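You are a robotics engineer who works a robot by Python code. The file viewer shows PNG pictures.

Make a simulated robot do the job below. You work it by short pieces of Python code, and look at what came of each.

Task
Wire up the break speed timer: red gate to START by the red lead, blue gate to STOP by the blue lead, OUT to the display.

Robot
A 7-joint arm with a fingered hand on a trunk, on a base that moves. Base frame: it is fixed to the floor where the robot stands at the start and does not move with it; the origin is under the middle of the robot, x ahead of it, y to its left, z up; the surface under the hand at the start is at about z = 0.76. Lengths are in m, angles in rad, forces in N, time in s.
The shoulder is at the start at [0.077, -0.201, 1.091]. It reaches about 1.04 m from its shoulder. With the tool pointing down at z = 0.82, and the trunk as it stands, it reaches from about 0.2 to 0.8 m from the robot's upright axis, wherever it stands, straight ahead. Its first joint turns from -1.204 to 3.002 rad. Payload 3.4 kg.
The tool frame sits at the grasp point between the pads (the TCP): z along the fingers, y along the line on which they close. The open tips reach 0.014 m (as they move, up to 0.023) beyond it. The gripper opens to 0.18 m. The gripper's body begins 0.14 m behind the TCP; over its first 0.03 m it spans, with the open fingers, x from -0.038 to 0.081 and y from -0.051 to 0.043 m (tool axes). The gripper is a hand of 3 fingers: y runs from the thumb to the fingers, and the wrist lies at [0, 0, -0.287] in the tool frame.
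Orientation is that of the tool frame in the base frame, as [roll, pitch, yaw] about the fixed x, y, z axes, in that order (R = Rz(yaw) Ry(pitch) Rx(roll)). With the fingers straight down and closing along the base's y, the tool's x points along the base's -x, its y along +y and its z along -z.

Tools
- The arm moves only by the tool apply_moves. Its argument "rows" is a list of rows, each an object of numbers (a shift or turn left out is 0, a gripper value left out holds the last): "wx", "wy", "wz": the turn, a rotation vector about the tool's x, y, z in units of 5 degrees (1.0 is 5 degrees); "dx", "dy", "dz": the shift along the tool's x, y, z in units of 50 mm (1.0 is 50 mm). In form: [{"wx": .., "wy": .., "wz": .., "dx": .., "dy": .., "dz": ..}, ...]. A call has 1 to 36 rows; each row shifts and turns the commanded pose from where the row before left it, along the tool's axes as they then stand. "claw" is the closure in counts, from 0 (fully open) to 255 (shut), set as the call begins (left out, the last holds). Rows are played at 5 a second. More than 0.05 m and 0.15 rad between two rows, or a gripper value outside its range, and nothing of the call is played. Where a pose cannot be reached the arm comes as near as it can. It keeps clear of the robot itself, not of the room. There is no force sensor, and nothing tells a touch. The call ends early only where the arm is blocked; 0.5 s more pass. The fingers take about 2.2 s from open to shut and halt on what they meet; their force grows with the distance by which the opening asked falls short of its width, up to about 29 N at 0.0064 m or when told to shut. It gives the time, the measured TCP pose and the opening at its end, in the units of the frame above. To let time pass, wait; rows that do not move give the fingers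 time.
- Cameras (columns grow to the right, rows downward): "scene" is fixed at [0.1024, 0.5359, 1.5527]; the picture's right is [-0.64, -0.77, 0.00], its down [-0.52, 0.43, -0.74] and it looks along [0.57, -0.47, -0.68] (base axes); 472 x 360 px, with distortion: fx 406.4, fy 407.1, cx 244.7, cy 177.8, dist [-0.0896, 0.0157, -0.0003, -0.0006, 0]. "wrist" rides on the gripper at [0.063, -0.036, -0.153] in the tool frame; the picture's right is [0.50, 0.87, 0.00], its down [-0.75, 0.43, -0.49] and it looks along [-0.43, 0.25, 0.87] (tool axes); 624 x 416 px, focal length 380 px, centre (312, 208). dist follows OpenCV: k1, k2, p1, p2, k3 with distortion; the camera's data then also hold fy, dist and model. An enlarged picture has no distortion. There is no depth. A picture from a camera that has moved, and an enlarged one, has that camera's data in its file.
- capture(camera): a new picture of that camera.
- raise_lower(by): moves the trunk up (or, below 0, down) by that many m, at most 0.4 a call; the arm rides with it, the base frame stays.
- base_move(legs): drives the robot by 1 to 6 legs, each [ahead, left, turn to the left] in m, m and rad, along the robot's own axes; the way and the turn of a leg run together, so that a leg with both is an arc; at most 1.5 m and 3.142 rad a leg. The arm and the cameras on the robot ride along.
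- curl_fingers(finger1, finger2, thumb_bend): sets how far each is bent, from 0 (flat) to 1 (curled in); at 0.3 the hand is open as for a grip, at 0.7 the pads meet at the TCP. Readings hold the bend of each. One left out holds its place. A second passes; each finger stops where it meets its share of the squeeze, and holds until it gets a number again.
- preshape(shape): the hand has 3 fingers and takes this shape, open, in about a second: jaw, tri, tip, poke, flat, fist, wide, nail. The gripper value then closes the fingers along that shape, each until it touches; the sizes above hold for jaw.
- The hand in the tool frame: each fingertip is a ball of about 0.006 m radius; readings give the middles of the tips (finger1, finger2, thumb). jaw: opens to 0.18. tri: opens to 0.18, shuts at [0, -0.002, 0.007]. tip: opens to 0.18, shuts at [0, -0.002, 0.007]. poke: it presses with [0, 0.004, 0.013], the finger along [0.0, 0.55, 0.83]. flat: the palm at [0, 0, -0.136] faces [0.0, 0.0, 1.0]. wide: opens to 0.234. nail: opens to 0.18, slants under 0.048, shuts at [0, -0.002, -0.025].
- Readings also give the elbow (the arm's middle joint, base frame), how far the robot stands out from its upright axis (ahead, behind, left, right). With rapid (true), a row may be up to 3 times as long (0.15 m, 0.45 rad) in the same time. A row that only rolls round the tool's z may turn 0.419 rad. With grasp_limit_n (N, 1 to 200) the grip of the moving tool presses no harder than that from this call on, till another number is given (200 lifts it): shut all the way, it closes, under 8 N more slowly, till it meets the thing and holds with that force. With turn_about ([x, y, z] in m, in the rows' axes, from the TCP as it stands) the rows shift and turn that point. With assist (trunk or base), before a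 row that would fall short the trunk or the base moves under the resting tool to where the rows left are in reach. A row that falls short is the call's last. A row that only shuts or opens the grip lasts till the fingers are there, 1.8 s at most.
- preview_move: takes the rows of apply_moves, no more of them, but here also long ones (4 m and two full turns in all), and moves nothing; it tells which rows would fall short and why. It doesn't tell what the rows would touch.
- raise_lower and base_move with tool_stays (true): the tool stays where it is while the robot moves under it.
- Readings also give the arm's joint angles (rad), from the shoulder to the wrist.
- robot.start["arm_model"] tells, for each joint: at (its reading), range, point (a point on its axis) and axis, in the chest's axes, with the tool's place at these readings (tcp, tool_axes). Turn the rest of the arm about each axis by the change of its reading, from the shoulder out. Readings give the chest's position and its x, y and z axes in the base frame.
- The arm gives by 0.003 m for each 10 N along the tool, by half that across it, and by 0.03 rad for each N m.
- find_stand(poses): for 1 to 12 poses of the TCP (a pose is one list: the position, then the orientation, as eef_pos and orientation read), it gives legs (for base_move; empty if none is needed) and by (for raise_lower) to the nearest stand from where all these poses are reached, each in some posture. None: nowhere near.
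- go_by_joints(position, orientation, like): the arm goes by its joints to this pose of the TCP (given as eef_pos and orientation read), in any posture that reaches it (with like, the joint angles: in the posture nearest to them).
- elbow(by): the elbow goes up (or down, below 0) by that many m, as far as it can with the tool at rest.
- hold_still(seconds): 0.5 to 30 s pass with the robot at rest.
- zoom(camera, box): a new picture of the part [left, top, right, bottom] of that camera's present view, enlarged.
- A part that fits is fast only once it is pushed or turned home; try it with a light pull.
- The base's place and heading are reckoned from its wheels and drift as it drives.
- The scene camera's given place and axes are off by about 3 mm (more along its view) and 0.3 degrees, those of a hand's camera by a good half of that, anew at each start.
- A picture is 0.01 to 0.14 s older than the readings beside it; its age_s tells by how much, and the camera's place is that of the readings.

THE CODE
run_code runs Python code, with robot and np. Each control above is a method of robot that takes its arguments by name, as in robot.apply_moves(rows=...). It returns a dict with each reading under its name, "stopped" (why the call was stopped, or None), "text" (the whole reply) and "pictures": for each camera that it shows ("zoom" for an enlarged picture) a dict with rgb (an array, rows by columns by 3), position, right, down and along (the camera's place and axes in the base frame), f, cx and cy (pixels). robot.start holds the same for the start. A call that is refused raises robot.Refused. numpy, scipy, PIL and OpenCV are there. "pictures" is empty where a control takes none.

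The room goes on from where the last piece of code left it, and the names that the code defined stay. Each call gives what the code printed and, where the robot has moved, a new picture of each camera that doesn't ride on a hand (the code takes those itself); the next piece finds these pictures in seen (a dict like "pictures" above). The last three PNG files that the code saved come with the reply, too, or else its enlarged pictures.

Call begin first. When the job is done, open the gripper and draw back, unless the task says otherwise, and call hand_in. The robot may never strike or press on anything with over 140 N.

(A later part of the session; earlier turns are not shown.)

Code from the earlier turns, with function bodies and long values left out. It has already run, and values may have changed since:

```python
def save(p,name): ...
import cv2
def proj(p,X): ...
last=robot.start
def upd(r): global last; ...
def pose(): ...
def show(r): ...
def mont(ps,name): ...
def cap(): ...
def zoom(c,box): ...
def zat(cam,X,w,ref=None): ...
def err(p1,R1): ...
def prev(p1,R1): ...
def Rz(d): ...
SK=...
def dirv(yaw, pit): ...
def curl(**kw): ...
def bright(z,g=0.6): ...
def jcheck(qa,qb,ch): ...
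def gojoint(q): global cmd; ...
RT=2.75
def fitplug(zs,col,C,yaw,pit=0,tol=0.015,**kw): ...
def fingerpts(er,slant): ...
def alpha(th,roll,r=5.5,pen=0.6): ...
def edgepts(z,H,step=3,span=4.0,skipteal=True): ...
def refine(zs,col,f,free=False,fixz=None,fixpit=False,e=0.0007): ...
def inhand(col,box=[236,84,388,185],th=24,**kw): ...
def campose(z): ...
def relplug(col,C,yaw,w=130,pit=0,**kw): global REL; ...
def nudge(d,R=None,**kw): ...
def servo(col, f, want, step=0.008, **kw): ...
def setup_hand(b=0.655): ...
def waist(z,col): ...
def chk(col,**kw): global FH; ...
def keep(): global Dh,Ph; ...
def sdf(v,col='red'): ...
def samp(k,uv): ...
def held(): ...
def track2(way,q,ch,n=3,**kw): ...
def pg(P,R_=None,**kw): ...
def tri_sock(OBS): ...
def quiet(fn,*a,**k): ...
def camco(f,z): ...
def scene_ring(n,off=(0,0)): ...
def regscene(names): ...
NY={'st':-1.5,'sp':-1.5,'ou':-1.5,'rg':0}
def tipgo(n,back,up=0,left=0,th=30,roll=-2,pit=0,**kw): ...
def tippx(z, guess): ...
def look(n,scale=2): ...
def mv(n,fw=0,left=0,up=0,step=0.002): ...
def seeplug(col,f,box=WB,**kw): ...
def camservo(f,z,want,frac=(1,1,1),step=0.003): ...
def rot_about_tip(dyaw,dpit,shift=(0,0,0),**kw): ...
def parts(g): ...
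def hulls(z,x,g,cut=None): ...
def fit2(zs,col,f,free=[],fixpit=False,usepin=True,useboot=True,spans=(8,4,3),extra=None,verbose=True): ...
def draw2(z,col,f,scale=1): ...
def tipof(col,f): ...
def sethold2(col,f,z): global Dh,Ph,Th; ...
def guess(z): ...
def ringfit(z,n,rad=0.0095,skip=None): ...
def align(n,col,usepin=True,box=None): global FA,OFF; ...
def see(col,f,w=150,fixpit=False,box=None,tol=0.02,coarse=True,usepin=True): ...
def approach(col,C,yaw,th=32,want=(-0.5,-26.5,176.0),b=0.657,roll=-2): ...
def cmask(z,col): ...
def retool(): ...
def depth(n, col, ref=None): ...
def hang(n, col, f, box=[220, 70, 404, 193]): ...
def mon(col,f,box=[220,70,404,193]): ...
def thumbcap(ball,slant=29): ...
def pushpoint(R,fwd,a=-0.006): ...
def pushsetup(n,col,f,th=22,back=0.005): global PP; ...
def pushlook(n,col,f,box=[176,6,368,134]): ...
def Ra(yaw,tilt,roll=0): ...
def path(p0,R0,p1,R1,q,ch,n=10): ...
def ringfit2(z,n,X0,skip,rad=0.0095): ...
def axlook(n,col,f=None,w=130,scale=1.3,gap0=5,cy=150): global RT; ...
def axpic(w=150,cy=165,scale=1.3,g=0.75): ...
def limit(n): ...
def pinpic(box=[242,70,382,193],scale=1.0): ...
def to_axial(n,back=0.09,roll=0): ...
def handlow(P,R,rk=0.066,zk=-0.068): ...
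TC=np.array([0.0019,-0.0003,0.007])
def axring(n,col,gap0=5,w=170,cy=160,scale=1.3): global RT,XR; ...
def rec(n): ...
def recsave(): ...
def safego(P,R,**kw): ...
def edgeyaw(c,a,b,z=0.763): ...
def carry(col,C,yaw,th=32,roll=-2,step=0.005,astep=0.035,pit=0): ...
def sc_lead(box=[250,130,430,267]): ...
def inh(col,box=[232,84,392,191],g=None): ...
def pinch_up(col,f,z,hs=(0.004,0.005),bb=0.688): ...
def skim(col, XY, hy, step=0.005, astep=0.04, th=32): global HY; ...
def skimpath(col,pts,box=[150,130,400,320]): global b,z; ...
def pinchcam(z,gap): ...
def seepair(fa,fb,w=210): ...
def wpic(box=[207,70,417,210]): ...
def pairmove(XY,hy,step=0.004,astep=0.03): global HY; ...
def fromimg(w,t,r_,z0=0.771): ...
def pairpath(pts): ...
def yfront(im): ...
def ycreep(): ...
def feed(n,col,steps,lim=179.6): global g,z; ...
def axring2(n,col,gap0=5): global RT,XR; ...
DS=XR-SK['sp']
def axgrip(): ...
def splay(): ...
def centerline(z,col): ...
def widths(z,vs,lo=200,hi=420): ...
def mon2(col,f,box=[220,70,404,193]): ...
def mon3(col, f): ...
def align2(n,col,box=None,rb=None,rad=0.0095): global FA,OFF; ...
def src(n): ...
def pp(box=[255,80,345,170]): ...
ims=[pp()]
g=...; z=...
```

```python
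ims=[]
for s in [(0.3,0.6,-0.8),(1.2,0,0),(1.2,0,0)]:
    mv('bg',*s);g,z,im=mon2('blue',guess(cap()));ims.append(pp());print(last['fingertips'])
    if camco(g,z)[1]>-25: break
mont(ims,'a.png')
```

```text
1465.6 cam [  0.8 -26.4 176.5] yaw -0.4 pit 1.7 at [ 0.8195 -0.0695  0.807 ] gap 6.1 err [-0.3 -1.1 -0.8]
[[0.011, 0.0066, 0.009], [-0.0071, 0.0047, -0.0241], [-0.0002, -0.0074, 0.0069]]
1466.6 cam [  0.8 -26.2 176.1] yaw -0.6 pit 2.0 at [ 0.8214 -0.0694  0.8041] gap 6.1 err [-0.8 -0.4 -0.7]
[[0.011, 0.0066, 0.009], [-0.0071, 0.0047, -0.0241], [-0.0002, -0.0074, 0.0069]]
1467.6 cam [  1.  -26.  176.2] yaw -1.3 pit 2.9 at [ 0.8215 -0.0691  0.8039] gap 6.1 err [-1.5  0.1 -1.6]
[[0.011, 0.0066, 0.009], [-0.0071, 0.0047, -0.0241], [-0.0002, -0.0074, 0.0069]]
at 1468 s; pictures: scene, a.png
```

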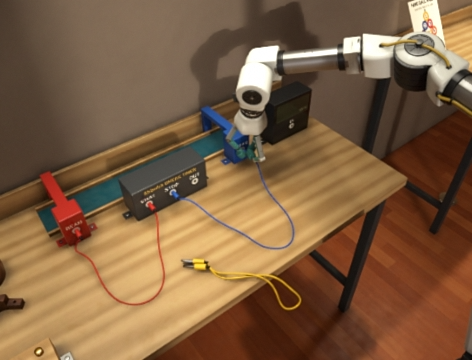

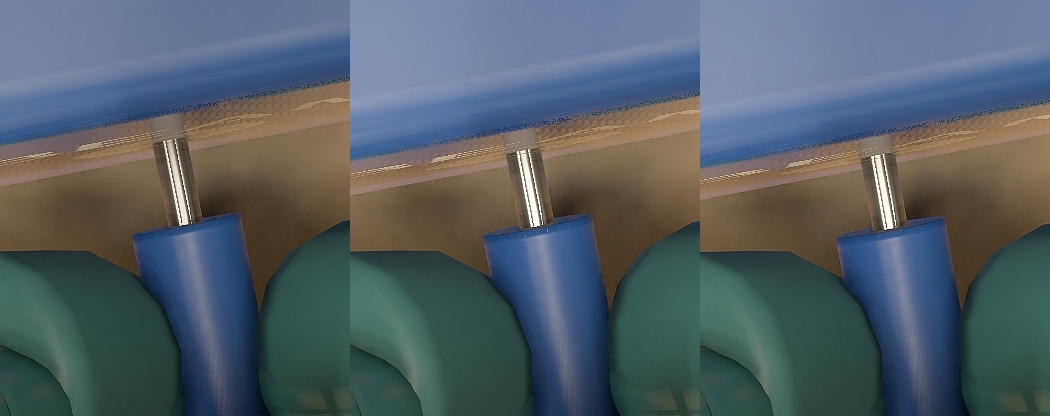

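```python
ims=[]
for s in [(0,0,0.8),(0.8,0,0.3)]:
    mv('bg',*s);g,z,im=mon2('blue',guess(cap()));ims.append(pp());print(last['fingertips'])
    if camco(g,z)[1]>-25: break
mont(ims,'a.png')
```

```text
1468.4 cam [  1.1 -25.8 176.6] yaw -1.8 pit 1.5 at [ 0.821  -0.069   0.8068] gap 6.1 err [-2.4  0.6 -0.8]
[[0.011, 0.0066, 0.009], [-0.0071, 0.0047, -0.0241], [-0.0002, -0.0074, 0.0069]]
1469.5 cam [  1.1 -25.7 176.8] yaw -0.6 pit 0.9 at [ 0.8221 -0.0693  0.8056] gap 6.1 err [-2.4  0.4 -0.5]
[[0.011, 0.0066, 0.009], [-0.0071, 0.0047, -0.0241], [-0.0002, -0.0074, 0.0069]]
at 1469 s; pictures: scene, a.png
```

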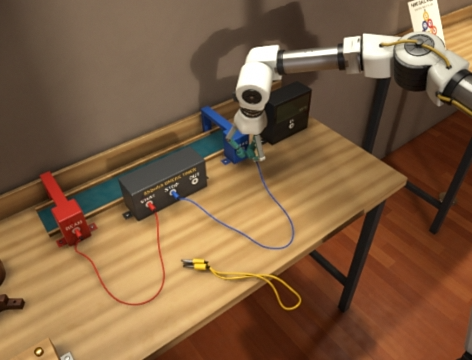

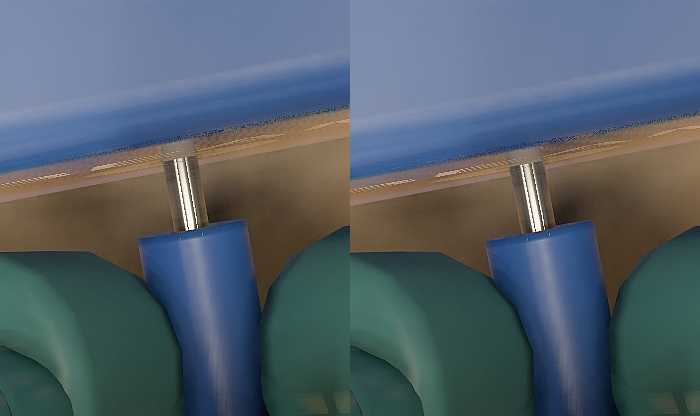

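```python
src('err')
mv('bg',-1.2,0,0);ims=[pp()]
curl(finger1=0.66,thumb_bend=0.66);upd(robot.hold_still(seconds=0.5));ims.append(pp())
mv('bg',-4,0,20,step=0.004);mv('bg',-40,0,50,step=0.01)
mont(ims,'a.png');save(zat('scene',SK['bg']-[0.02,0,0.003],50),'b.png')
n='bg'
P=SK[n]-dirv(NY[n],0)*0.09;P[2]=0.92
print(prev(P,Ra(NY[n],18,0)))
print(prev(SK[n]-dirv(NY[n],0)*0.02,Ra(NY[n],11,0)))
print(last['text'])
```

```text
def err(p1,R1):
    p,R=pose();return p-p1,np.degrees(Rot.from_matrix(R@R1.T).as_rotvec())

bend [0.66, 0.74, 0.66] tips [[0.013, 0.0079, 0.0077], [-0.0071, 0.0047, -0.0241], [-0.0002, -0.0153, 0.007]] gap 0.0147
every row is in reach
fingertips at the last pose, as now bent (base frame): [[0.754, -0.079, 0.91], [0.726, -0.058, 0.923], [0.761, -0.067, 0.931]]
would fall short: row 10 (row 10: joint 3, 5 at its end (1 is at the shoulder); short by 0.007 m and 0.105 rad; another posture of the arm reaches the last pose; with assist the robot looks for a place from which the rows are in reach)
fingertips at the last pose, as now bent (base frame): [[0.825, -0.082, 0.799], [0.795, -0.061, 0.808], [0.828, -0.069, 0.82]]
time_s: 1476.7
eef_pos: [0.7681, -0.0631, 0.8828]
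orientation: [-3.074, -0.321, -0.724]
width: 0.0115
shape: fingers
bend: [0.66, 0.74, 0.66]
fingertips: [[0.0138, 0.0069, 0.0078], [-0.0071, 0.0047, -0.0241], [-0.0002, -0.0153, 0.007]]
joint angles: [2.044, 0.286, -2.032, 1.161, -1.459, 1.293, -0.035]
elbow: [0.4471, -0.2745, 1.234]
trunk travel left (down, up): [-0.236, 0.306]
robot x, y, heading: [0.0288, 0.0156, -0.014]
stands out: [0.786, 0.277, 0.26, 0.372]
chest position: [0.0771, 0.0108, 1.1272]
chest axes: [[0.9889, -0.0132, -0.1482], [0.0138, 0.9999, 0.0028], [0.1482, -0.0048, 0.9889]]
at 1477 s; pictures: scene, a.png, b.png
```

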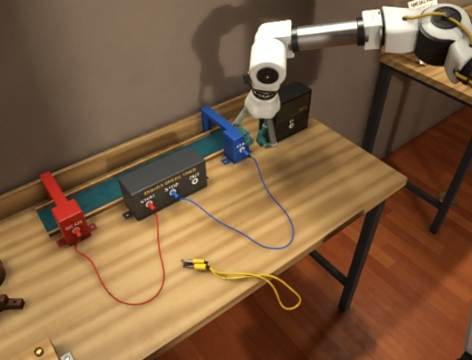

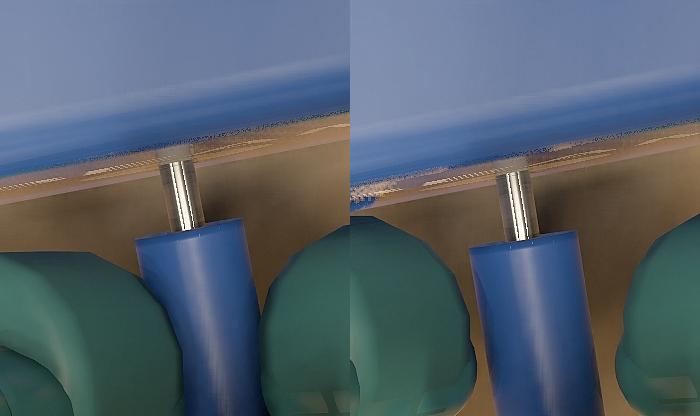

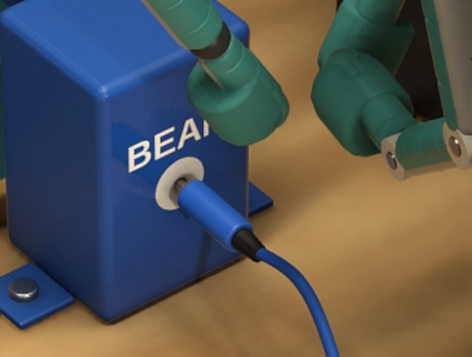

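```python
mv('bg',-30,0,50,step=0.02)
r=upd(robot.base_move(legs=[[0,-0.12,0]]));print(r['stopped']);cmd=[*pose()];show(last)
print(last['text'])
```

```text
None
{'time_s': 1480.5, 'eef_pos': [0.7334, -0.1449, 0.9353], 'orientation': [-3.096, -0.338, -0.716], 'width': 0.0115, 'bend': [0.66, 0.74, 0.66], 'fingertips': [[0.0146, 0.0069, 0.0081], [-0.0071, 0.0047, -0.0241], [-0.0002, -0.0153, 0.007]], 'joint angles': [2.131, 0.311, -2.0, 1.264, -1.436, 1.367, 0.016]}
time_s: 1480.5
eef_pos: [0.7334, -0.1449, 0.9353]
orientation: [-3.096, -0.338, -0.716]
width: 0.0115
shape: fingers
bend: [0.66, 0.74, 0.66]
fingertips: [[0.0146, 0.0069, 0.0081], [-0.0071, 0.0047, -0.0241], [-0.0002, -0.0153, 0.007]]
joint angles: [2.131, 0.311, -2.0, 1.264, -1.436, 1.367, 0.016]
elbow: [0.4339, -0.3922, 1.2664]
trunk travel left (down, up): [-0.234, 0.308]
robot x, y, heading: [0.0274, -0.097, -0.016]
stands out: [0.754, 0.274, 0.251, 0.356]
chest position: [0.0746, -0.0755, 1.1274]
chest axes: [[0.9889, -0.0157, -0.1475], [0.0133, 0.9998, -0.0173], [0.1478, 0.0151, 0.9889]]
at 1480 s; pictures: scene
```

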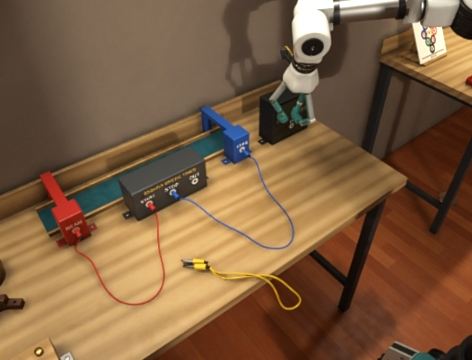

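```python
upd(robot.hold_still(seconds=2));print(last['text']);cmd=[*pose()]
to_axial('bg')
```

```text
time_s: 1482.5
eef_pos: [0.7349, -0.1823, 0.9308]
orientation: [-3.067, -0.318, -0.728]
width: 0.0115
shape: fingers
bend: [0.66, 0.74, 0.66]
fingertips: [[0.0129, 0.0067, 0.0086], [-0.0071, 0.0047, -0.0241], [-0.0002, -0.0153, 0.007]]
joint angles: [2.131, 0.323, -2.002, 1.272, -1.44, 1.361, 0.016]
elbow: [0.4345, -0.3998, 1.266]
trunk travel left (down, up): [-0.234, 0.308]
robot x, y, heading: [0.0254, -0.098, -0.011]
stands out: [0.755, 0.287, 0.254, 0.399]
chest position: [0.0743, -0.1166, 1.1264]
chest axes: [[0.9889, -0.0115, -0.1481], [0.0139, 0.9998, 0.0152], [0.1479, -0.0171, 0.9889]]
!!! LARGE ERROR [-0.0004  0.009   0.0001] [-0.7979  0.2466  0.2053]
every row is in reach
at [ 0.7491 -0.0505  0.9198] err mm [-0.4 16.3 -0.2] deg [-0.63  0.13  0.28] w 0.0115
!!! LARGE ERROR [-0.0004  0.0163 -0.0002] [-0.6273  0.132   0.2845]
{'time_s': 1494.8, 'eef_pos': [0.749, -0.0503, 0.9199], 'orientation': [-1.887, -0.011, -1.592], 'width': 0.0337, 'bend': [0.62, 0.62, 0.63], 'fingertips': [[0.0211, 0.0118, 0.0075], [-0.0193, 0.0122, 0.0069], [-0.0001, -0.0236, 0.0076]], 'joint angles': [2.094, 0.133, -2.065, 1.864, -2.608, 1.435, 2.047]}
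every row is in reach
fingertips at the last pose, as now bent (base frame): [[0.823, -0.089, 0.795], [0.825, -0.048, 0.795], [0.832, -0.068, 0.83]]
at 1495 s; pictures: scene
```

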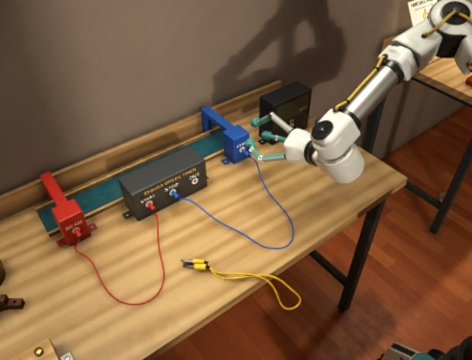

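```python
upd(robot.hold_still(seconds=1));p1=pose()[0].copy();upd(robot.hold_still(seconds=1));print(p1,pose()[0],last['chest position'] if 'chest position' in last else '');cmd=[*pose()]
n='bg';print('DS',DS)
safego(SK[n]-dirv(NY[n],0)*0.05+[0,0,0.05],Ra(NY[n],15,0),step=0.012);upd(robot.hold_still(seconds=0.7))
c=cap();im=np.asarray(c['rgb']).astype(np.uint8).copy();u,v=proj(c,SK[n]);cv2.circle(im,(int(u),int(v)),3,(255,0,255),1);save(dict(rgb=im),'b.png')
DS=np.zeros(3)
im=axring2(n,'blue',gap0=6.5);save(dict(rgb=im),'a.png')
```

```text
[ 0.749  -0.0503  0.9199] [ 0.749  -0.0503  0.9199] [0.08, -0.0986, 1.1153]
DS [-0.0036 -0.0006 -0.001 ]
at [ 0.7899 -0.0662  0.858 ] err mm [ 0.4  1.7 -0. ] deg [0.   0.19 0.17] w 0.0337
1499.4 ring-tips [ 39.7   0.  -50. ] ring [ 0.8375 -0.069   0.8066] res 0.07 lag [ 0.3  0.8 -0.3]
at 1499 s; pictures: scene, b.png, a.png
```

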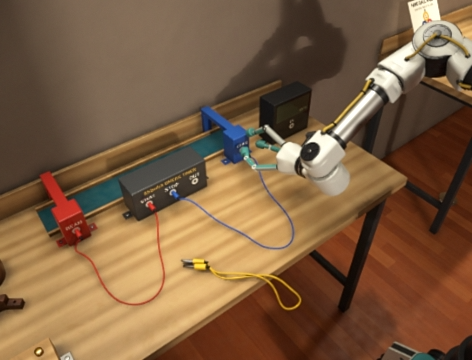

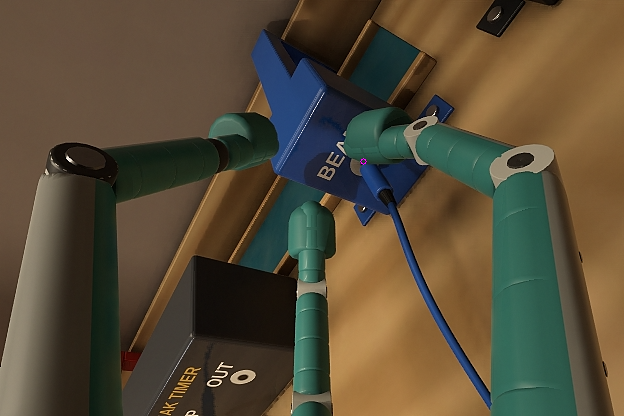

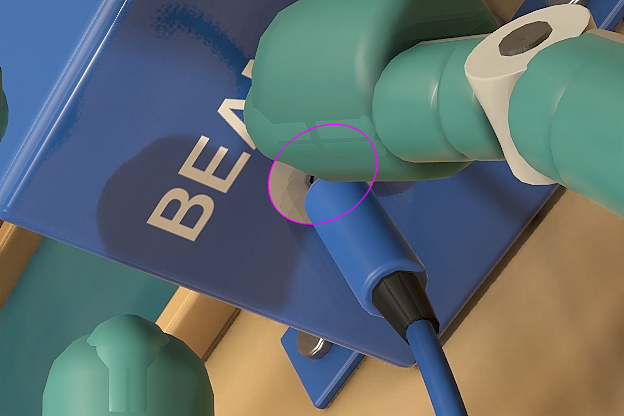

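```python
DS=XR-SK[n]
Rr=Ra(NY[n],12,0);T=XR-dirv(NY[n],0)*0.028+[0,0,0.02]
safego(T-Rr@TC,Rr,step=0.008);upd(robot.hold_still(seconds=0.7))
im=axring2(n,'blue',gap0=6.5);mont([im,zat('scene',SK[n]-[0.02,0,0.003],60)],'a.png')
```

```text
at [ 0.8043 -0.0652  0.8269] err mm [ 1.7  1.  -0.8] deg [-0.05  0.1   0.06] w 0.0337
1501.8 ring-tips [ 25.4  -1.  -19.7] ring [ 0.8372 -0.07    0.8065] res 0.12 lag [ 1.   0.6 -0.5]
at 1502 s; pictures: scene, a.png
```

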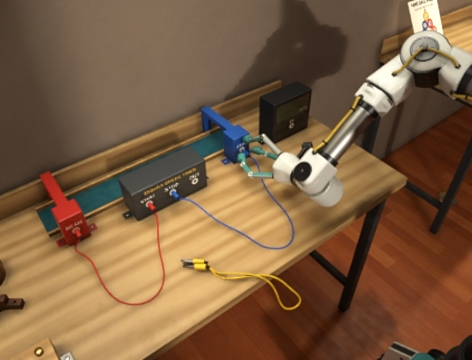

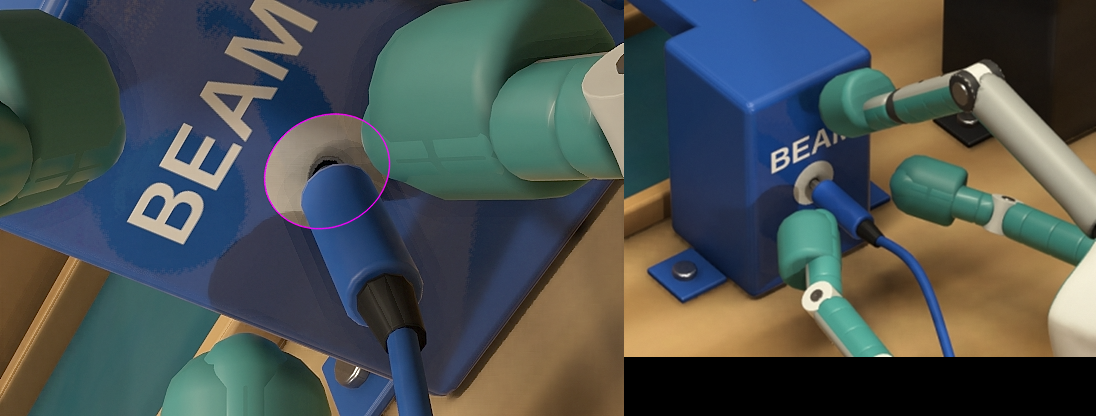

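```python
DS=XR-SK[n]
mv(n,RT[0]-25,RT[1],RT[2]-1.0,step=0.004);upd(robot.hold_still(seconds=0.5))
im=axring(n,'blue',gap0=6.5);g,z,im2=axlook(n,'blue',gap0=6.5);mont([im[:,150:650],im2[:,150:650],zat('scene',SK[n]-[0.02,0,0.003],50)],'a.png')
```

```text
1504.2 ring-tips [24.9 -0.1  1.5] ring [ 0.8371 -0.0701  0.8066] res 0.14 lag [-0.7  1.1 -1.2] w 0.0337
plug fit failed
1504.2 plug-tips [7.8 0.9 2.2] dyaw 0.0 pit 2 gap 4.1 ring-tips [24.9 -0.1  1.4] lag [-0.7  1.1 -1.2] w 0.0337
at 1504 s; pictures: scene, bad.png, a.png
```

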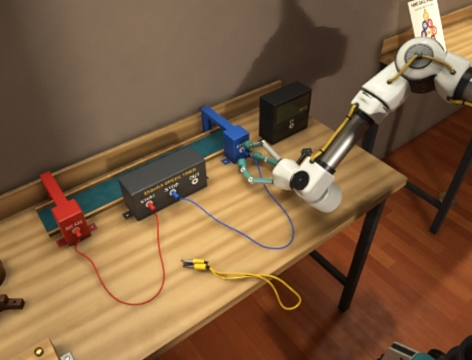

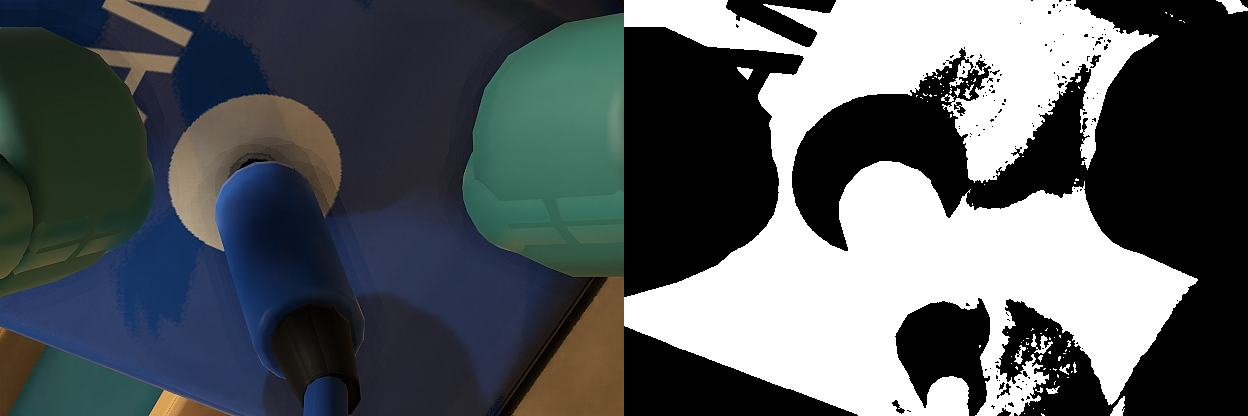

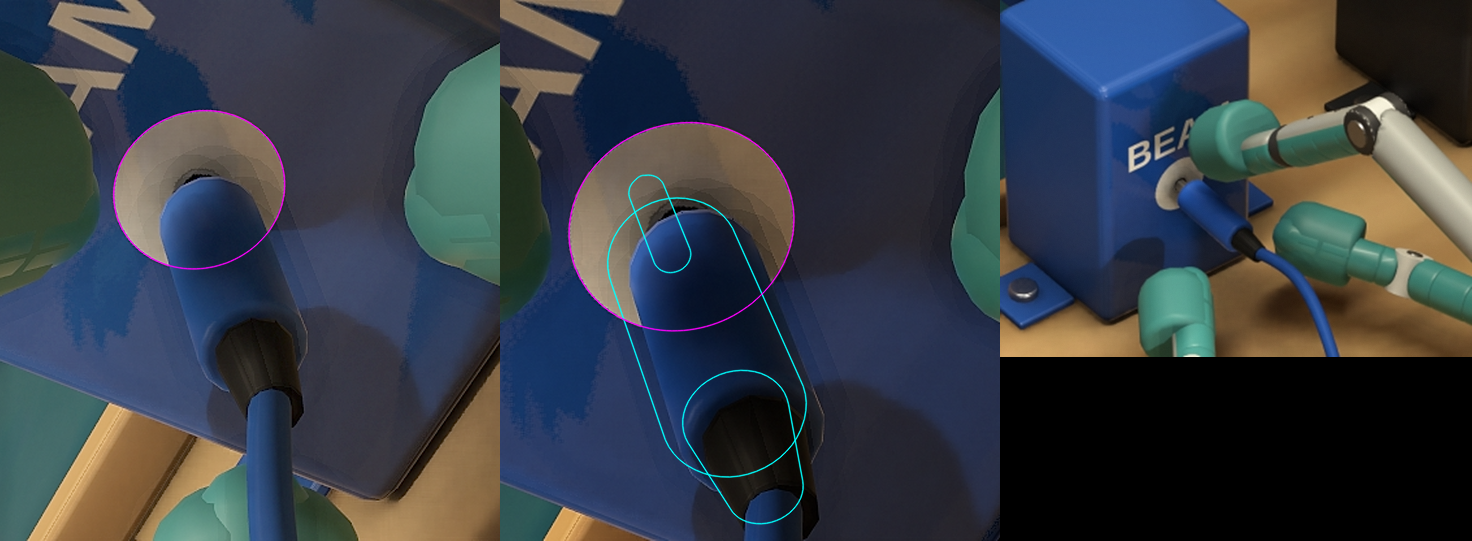

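```python
z=zoom('wrist',[312-75,160-50,312+75,160+50]);pz,Rz_=campose(z);T=pz+Rz_@TC
g=(XR-dirv(NY[n],3)*0.0197,NY[n],3)
g=fit2([z],'blue',g,useboot=False,usepin=False,spans=(10,6,4,3),verbose=False)
print('plug-tips',Rz(NY[n]).T@(g[0]-T)*1000,g[1],g[2],'ring-plug',Rz(NY[n]).T@(XR-g[0])*1000)
save(dict(rgb=draw2(dict(z,rgb=bright(z,0.7)),'blue',g,1.3)),'b.png')
ims=[];sc=[]
upd(robot.apply_moves(rows=[{}]*3,claw=232,grasp_limit_n=8));upd(robot.hold_still(seconds=0.5));rec(n)
recsave()
```

```text
plug-tips [7.3761 1.2761 0.2601] -3.3370700086891687 1.7795411600763003 ring-plug [17.5327 -1.3941  1.1899]
1505.9 [[0.0132, 0.0067, 0.0092], [-0.0128, 0.007, 0.008], [0.0002, -0.0134, 0.0073]] 0.0156 at [-29.7   0.6  -3.7] lag [-0.7  1.1 -1.2]
at 1506 s; pictures: scene, b.png, a.png
```

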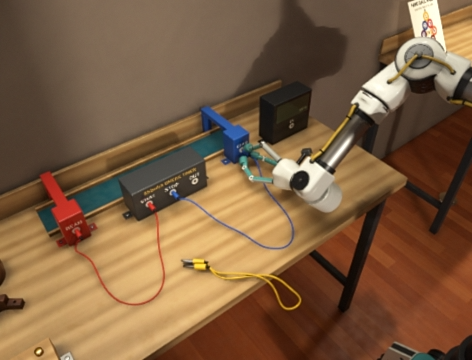

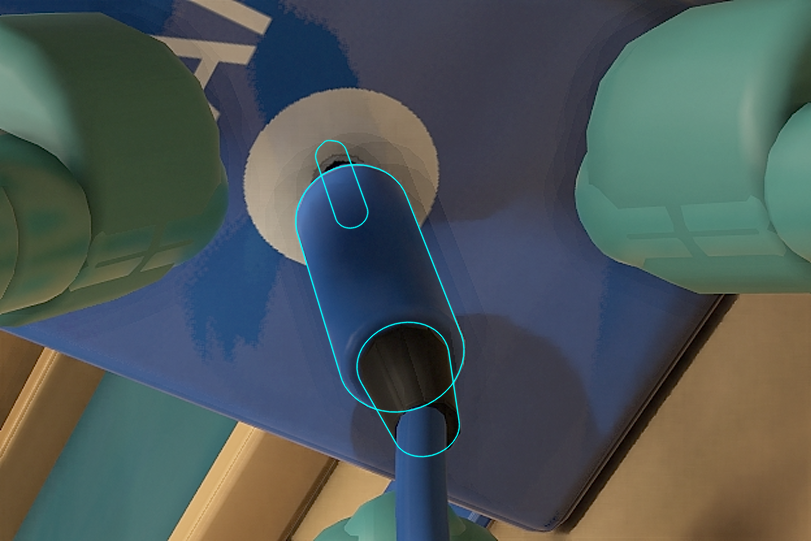

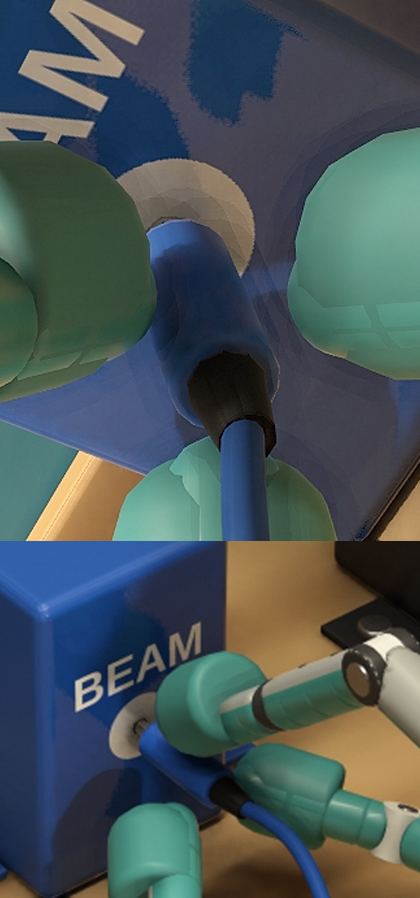

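```python
ims=[];sc=[]
mv(n,0.5,0.3,-0.6)
upd(robot.apply_moves(rows=[{}]*5,claw=255,grasp_limit_n=8));upd(robot.hold_still(seconds=0.7));rec(n)
if not splay():
    mv(n,0,0,1.3);rec(n)
    limit(16);upd(robot.hold_still(seconds=0.7));rec(n)
recsave();im=axring(n,'blue',gap0=6.5);save(dict(rgb=im),'b.png')
```

```text
1509.2 [[0.008, 0.0049, 0.0063], [-0.0082, 0.0051, 0.0067], [0.0006, -0.0093, 0.0068]] 0.0083 at [-28.8  -0.6  -4.5] lag [-0.4 -0.5 -1.4]
1510.4 [[0.008, 0.0049, 0.0063], [-0.0082, 0.0051, 0.0067], [0.0006, -0.0093, 0.0068]] 0.0084 at [-28.9   0.4  -2.1] lag [-0.4  0.5 -0.3]
1511.9 [[0.0074, 0.0051, 0.0069], [-0.0076, 0.0057, 0.0066], [0.0002, -0.0076, 0.0055]] 0.0087 at [-28.6   0.3  -2.1] lag [-0.1  0.4 -0.3]
1511.9 ring-tips [25.1  0.1 -0.1] ring [ 0.8382 -0.0699  0.8069] res 0.12 lag [-0.1  0.4 -0.3] w 0.0087
at 1512 s; pictures: scene, a.png, b.png
```

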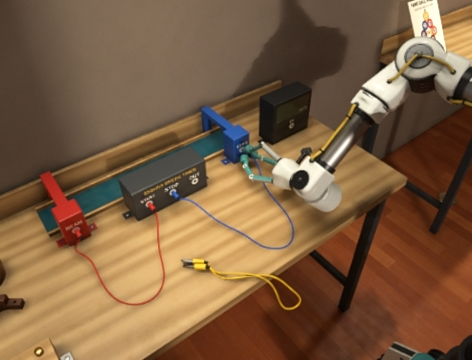

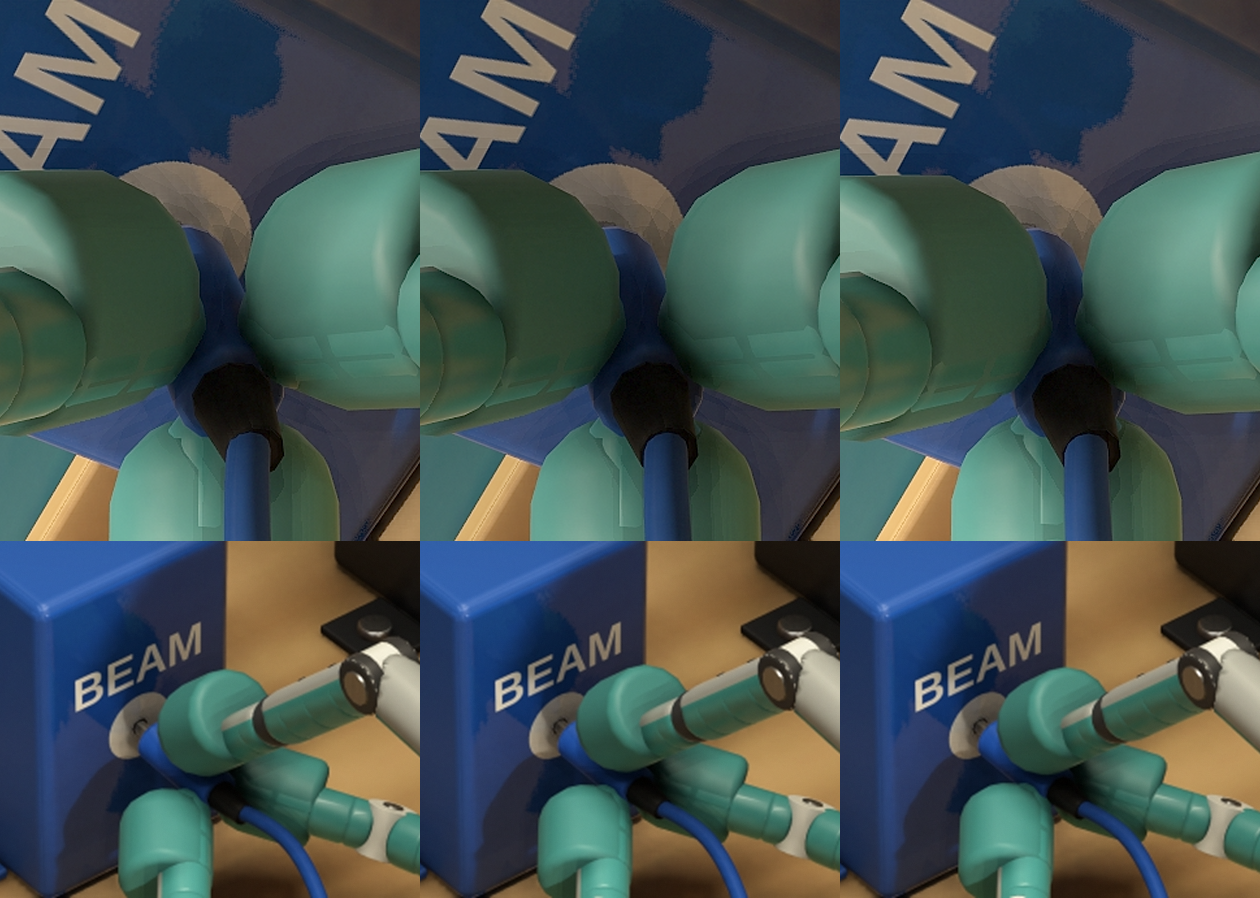

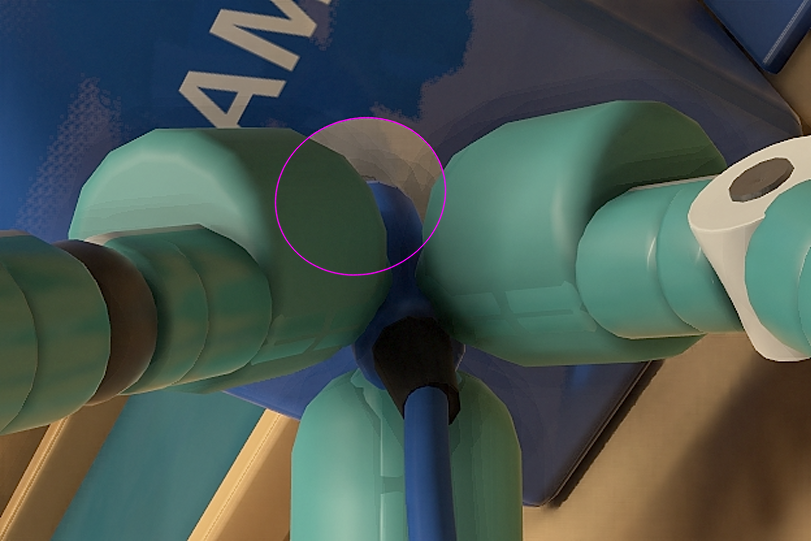

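```python
ims=[];sc=[]
for s in (3,2.5,2):
    mv(n,s,0,0);rec(n)
    if splay() or err(*cmd)[0][0]<-0.0065: break
recsave()
```

```text
1513.2 [[0.0069, 0.0049, 0.006], [-0.0076, 0.0057, 0.0066], [0.0002, -0.0076, 0.0055]] 0.0088 at [-28.   -0.2  -2.5] lag [-2.6  0.  -0.7]
1514.4 [[0.0069, 0.0049, 0.006], [-0.0079, 0.0061, 0.0069], [0.0002, -0.0076, 0.0055]] 0.0089 at [-27.    0.1  -3.6] lag [-4.   0.4 -1.8]
1515.4 [[0.0069, 0.0049, 0.006], [-0.0079, 0.0061, 0.0069], [0.0002, -0.0076, 0.0055]] 0.0093 at [-26.3   1.6  -4.2] lag [-5.3  1.9 -2.4]
at 1515 s; pictures: scene, a.png
```

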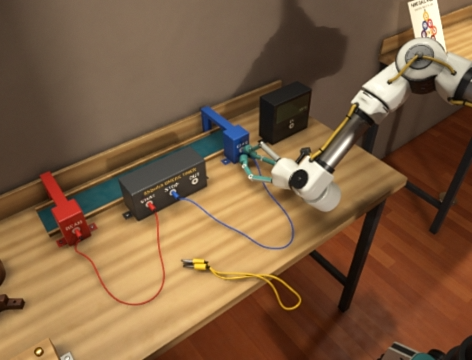

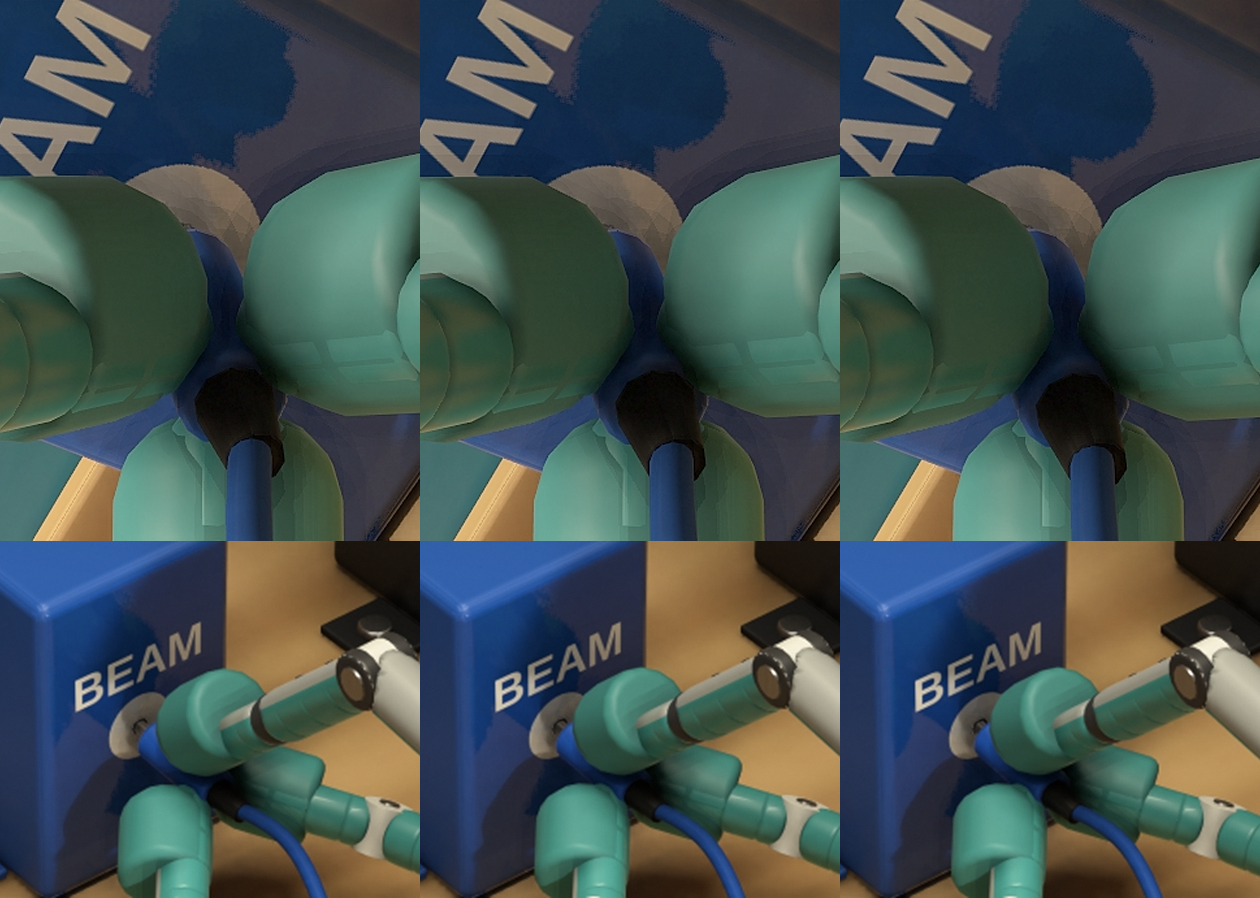

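```python
ims=[];sc=[]
def at(n): return (Rz(NY[n]).T@(pose()[0]+pose()[1]@TC-SK[n])*1000)
x0=at(n)[0]
for s in [(0.5,-0.4,1.0),(0.5,0,1.0),(1,0,0.3)]:
    mv(n,*s);rec(n)
    if splay() or at(n)[0]>x0+3.5 or err(*cmd)[0][0]<-0.0075: break
recsave()
```

```text
1516.4 [[0.0069, 0.0049, 0.006], [-0.0079, 0.0061, 0.0069], [0.0002, -0.0076, 0.0055]] 0.0093 at [-25.2   0.4  -2.7] lag [-4.7  1.  -1.9]
1517.3 [[0.0069, 0.0049, 0.006], [-0.0079, 0.0061, 0.0069], [0.0002, -0.0076, 0.0055]] 0.0094 at [-25.4   1.4  -2.5] lag [-5.4  2.1 -2.7]
!!! LARGE ERROR [-0.0062  0.0022 -0.0026] [0.0345 0.461  0.0908]
1518.3 [[0.0069, 0.0049, 0.006], [-0.0079, 0.0061, 0.0069], [0.0002, -0.0076, 0.0055]] 0.0082 at [-24.5   0.7  -1. ] lag [-5.5  1.4 -1.5]
at 1518 s; pictures: scene, a.png
```

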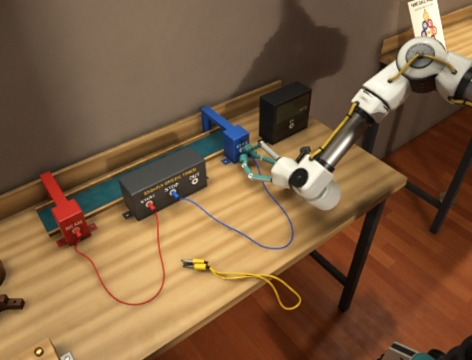

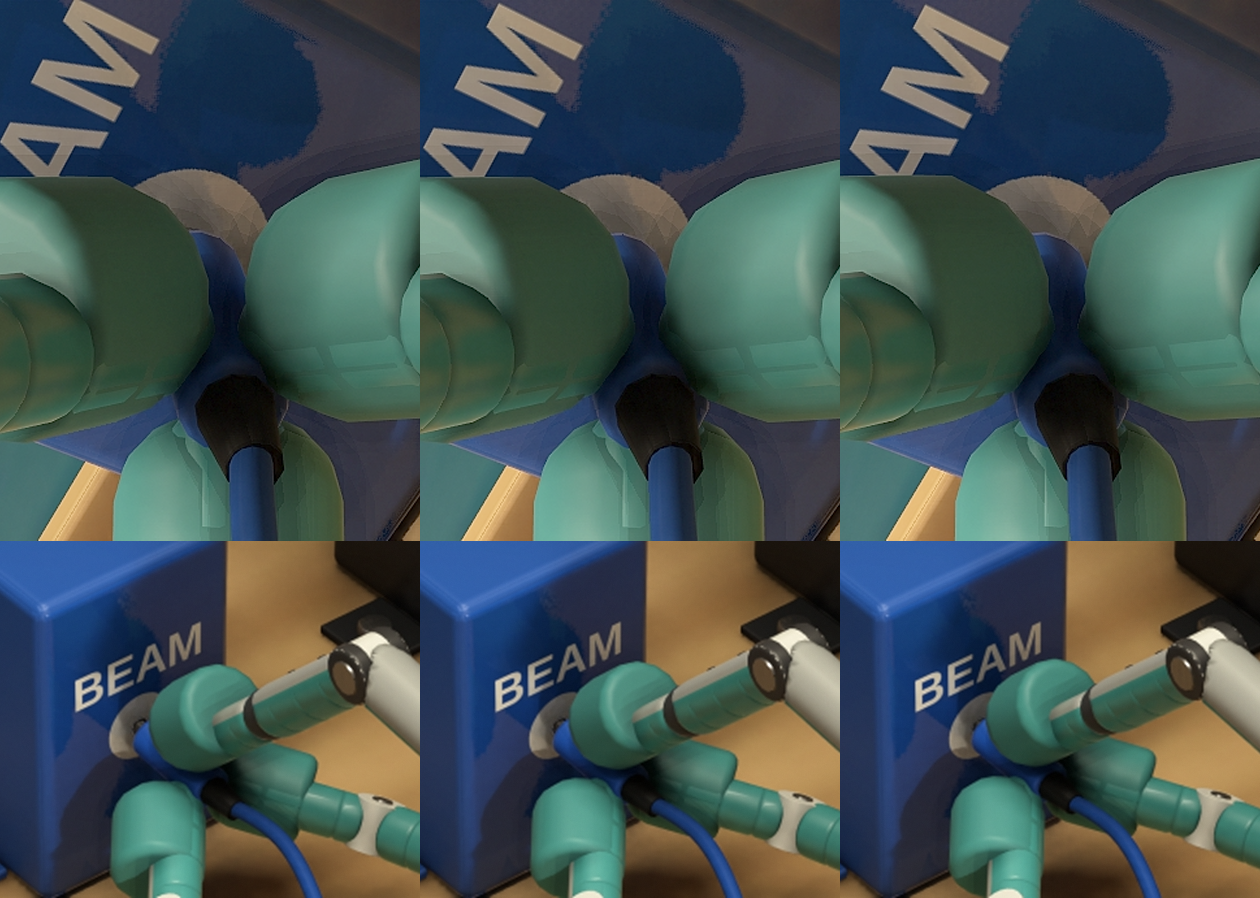

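```python
im0=axring(n,'blue',gap0=4)
ims=[];sc=[];x0=at(n)[0]
for s in [(0.8,-0.8,0),(1,0,0),(0.8,0,0)]:
    mv(n,*s);rec(n)
    if splay() or at(n)[0]>x0+3 or err(*cmd)[0][0]<-0.0078: break
recsave();im=axring(n,'blue',gap0=2)
```

```text
1518.3 ring-tips [21.4 -0.6 -0.8] ring [ 0.8377 -0.0679  0.8071] res 0.11 lag [-5.5  1.2 -1.5] w 0.0082
1519.2 [[0.0069, 0.0049, 0.006], [-0.0079, 0.0061, 0.0069], [0.0002, -0.0076, 0.0055]] 0.0082 at [-24.2   0.2  -1.3] lag [-6.   1.7 -1.8]
!!! LARGE ERROR [-0.007   0.0017 -0.0018] [0.0345 0.461  0.0908]
1520.0 [[0.0069, 0.0049, 0.006], [-0.0079, 0.0061, 0.0069], [0.0002, -0.0076, 0.0055]] 0.0082 at [-24.9  -0.6  -2.2] lag [-7.8  0.9 -2.7]
1521.2 [[0.0069, 0.0049, 0.006], [-0.0081, 0.0051, 0.006], [0.0002, -0.0076, 0.0055]] 0.0084 at [-21.7  -0.9  -0.3] lag [-5.4  0.6 -0.8]
1521.2 ring-tips [17.9  0.2 -1.1] ring [ 0.8379 -0.0691  0.8082] res 0.09 lag [-5.4  0.4 -0.8] w 0.0084
at 1521 s; pictures: scene, a.png
```

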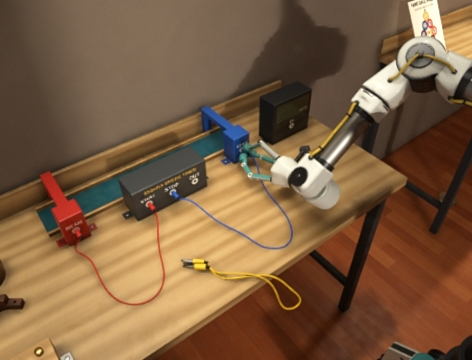

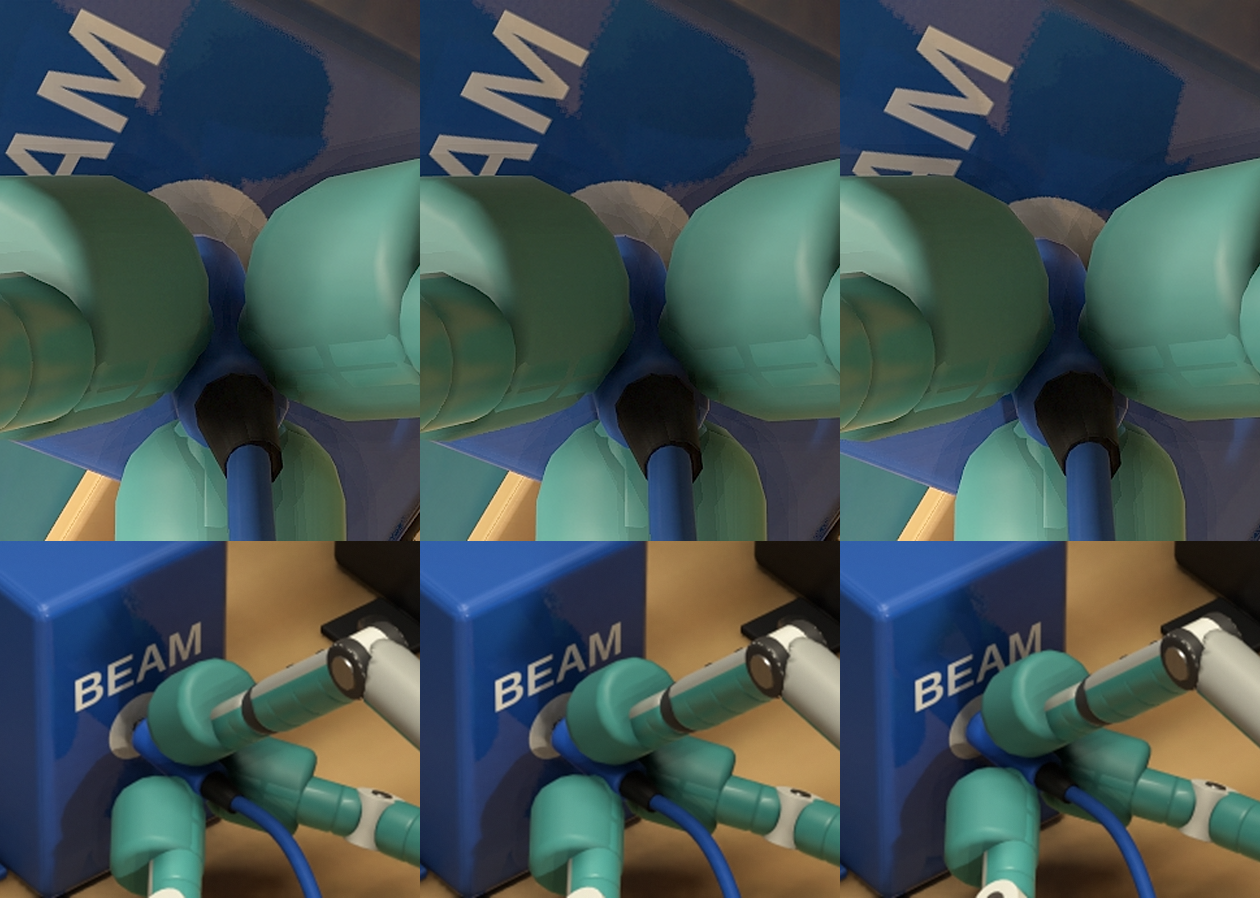

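```python
ims=[];sc=[]
for s in [(1,0,0),(1,0,0),(0.6,0,0)]:
    mv(n,*s);rec(n);axring(n,'blue',gap0=0)
    if splay() or err(*cmd)[0][0]<-0.0078: break
recsave()
```

```text
1522.1 [[0.0069, 0.0049, 0.006], [-0.0081, 0.0051, 0.006], [0.0002, -0.0076, 0.0055]] 0.0084 at [-20.9  -0.3  -0.4] lag [-5.6  1.2 -0.9]
1522.1 ring-tips [17.1  0.3 -0.7] ring [ 0.8377 -0.0691  0.8083] res 0.09 lag [-5.6  1.  -0.9] w 0.0084
1523.1 [[0.0069, 0.0049, 0.006], [-0.0081, 0.0051, 0.006], [0.0002, -0.0076, 0.0055]] 0.009 at [-20.1  -0.4  -2.4] lag [-5.8  1.1 -2.9]
1523.1 ring-tips [17.2  0.3 -1.3] ring [ 0.8373 -0.0689  0.8072] res 0.11 lag [-5.8  1.  -2.9] w 0.009
!!! LARGE ERROR [-0.0063  0.0008 -0.0032] [-0.0284  0.2333  0.0334]
1524.5 [[0.0069, 0.0049, 0.006], [-0.0081, 0.0051, 0.006], [0.0002, -0.0076, 0.0055]] 0.0091 at [-20.   -0.6  -2.7] lag [-6.3  0.9 -3.2]
1524.5 ring-tips [16.9  0.4 -0.9] ring [ 0.8371 -0.0689  0.8073] res 0.11 lag [-6.3  0.8 -3.2] w 0.0091
at 1524 s; pictures: scene, a.png
```

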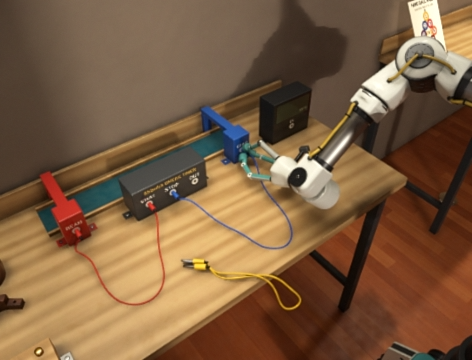

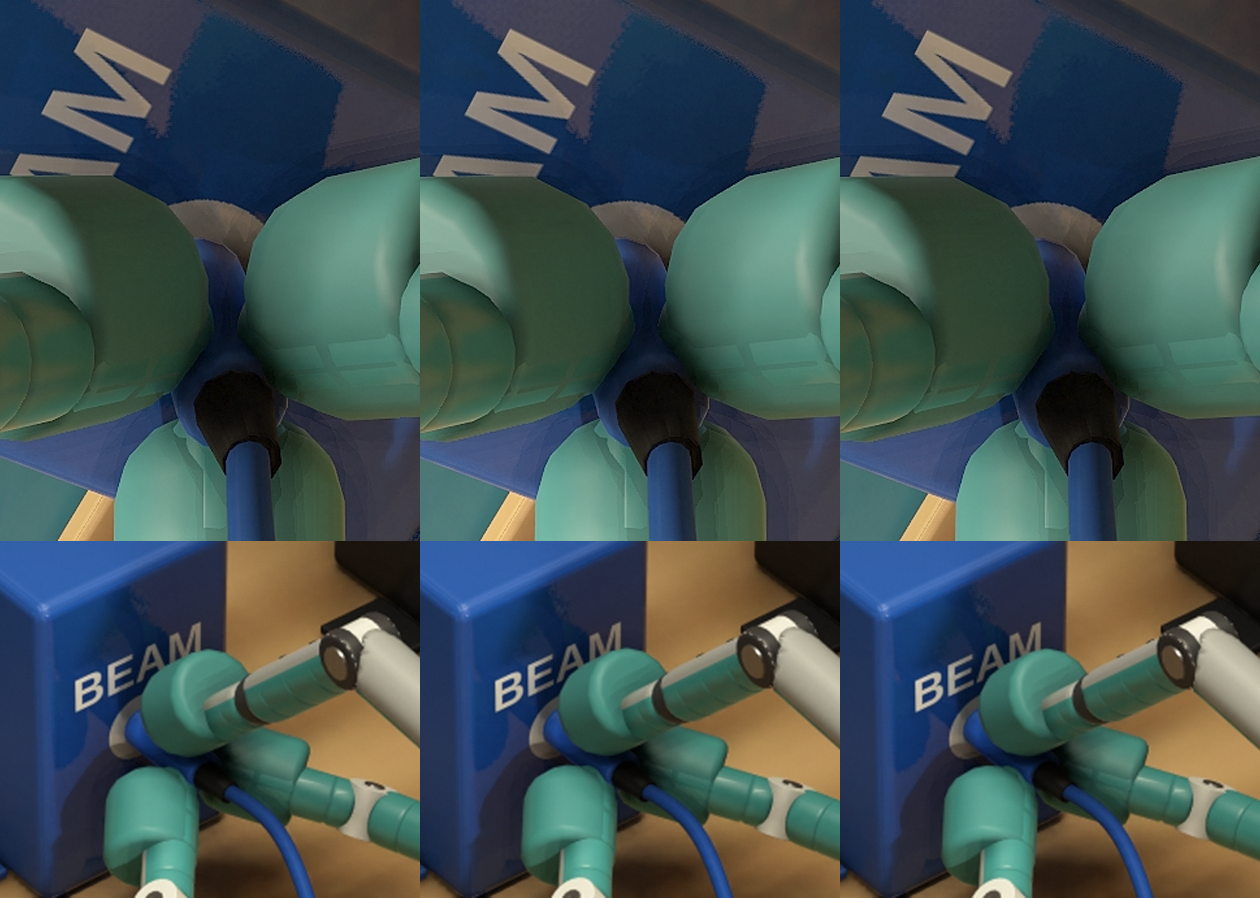

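```python
ims=[];sc=[]
mv(n,-6.3,0.7,-2.2);rec(n);axring(n,'blue',gap0=0)
mv(n,-2.3,0,0);rec(n);axring(n,'blue',gap0=0)
mv(n,6.5,0,1.0);axring(n,'blue',gap0=0);mv(n,-4.2,0,-1.0)
upd(robot.apply_moves(rows=[{}]*4,claw=205));upd(robot.hold_still(seconds=0.6));rec(n);recsave()
mv(n,-3,0,35,step=0.006);mv(n,-30,0,60,step=0.015)
mont([zat('scene',SK[n]-[0.02,0,0.003],40),zoom('scene',[130,150,380,340])],'b.png')
```

```text
1526.4 [[0.0066, 0.0042, 0.0065], [-0.0073, 0.0049, 0.0068], [0.0003, -0.0087, 0.0054]] 0.0095 at [-21.5   0.1  -0.8] lag [-1.5  0.8  0.9]
1526.4 ring-tips [17.5  0.4 -0.1] ring [ 0.8375 -0.0701  0.8067] res 0.11 lag [-1.5  0.7  0.9] w 0.0095
1528.0 [[0.0066, 0.0042, 0.0065], [-0.0073, 0.0049, 0.0068], [0.0003, -0.0087, 0.0054]] 0.0096 at [-21.9  -0.   -1.1] lag [0.4 0.6 0.6]
1528.0 ring-tips [17.9  0.6  0.2] ring [ 0.838  -0.0701  0.8078] res 0.11 lag [0.4 0.6 0.6] w 0.0096
1530.0 ring-tips [16.9  0.5 -0.1] ring [ 0.8375 -0.0701  0.807 ] res 0.13 lag [-5.1  0.6 -0.1] w 0.0099
1534.3 [[0.0199, 0.0116, 0.0078], [-0.0213, 0.012, 0.007], [-0.0003, -0.0243, 0.0081]] 0.0341 at [-21.   -0.2  -1.2] lag [-1.   0.5  0.5]
at 1539 s; pictures: scene, a.png, b.png
```

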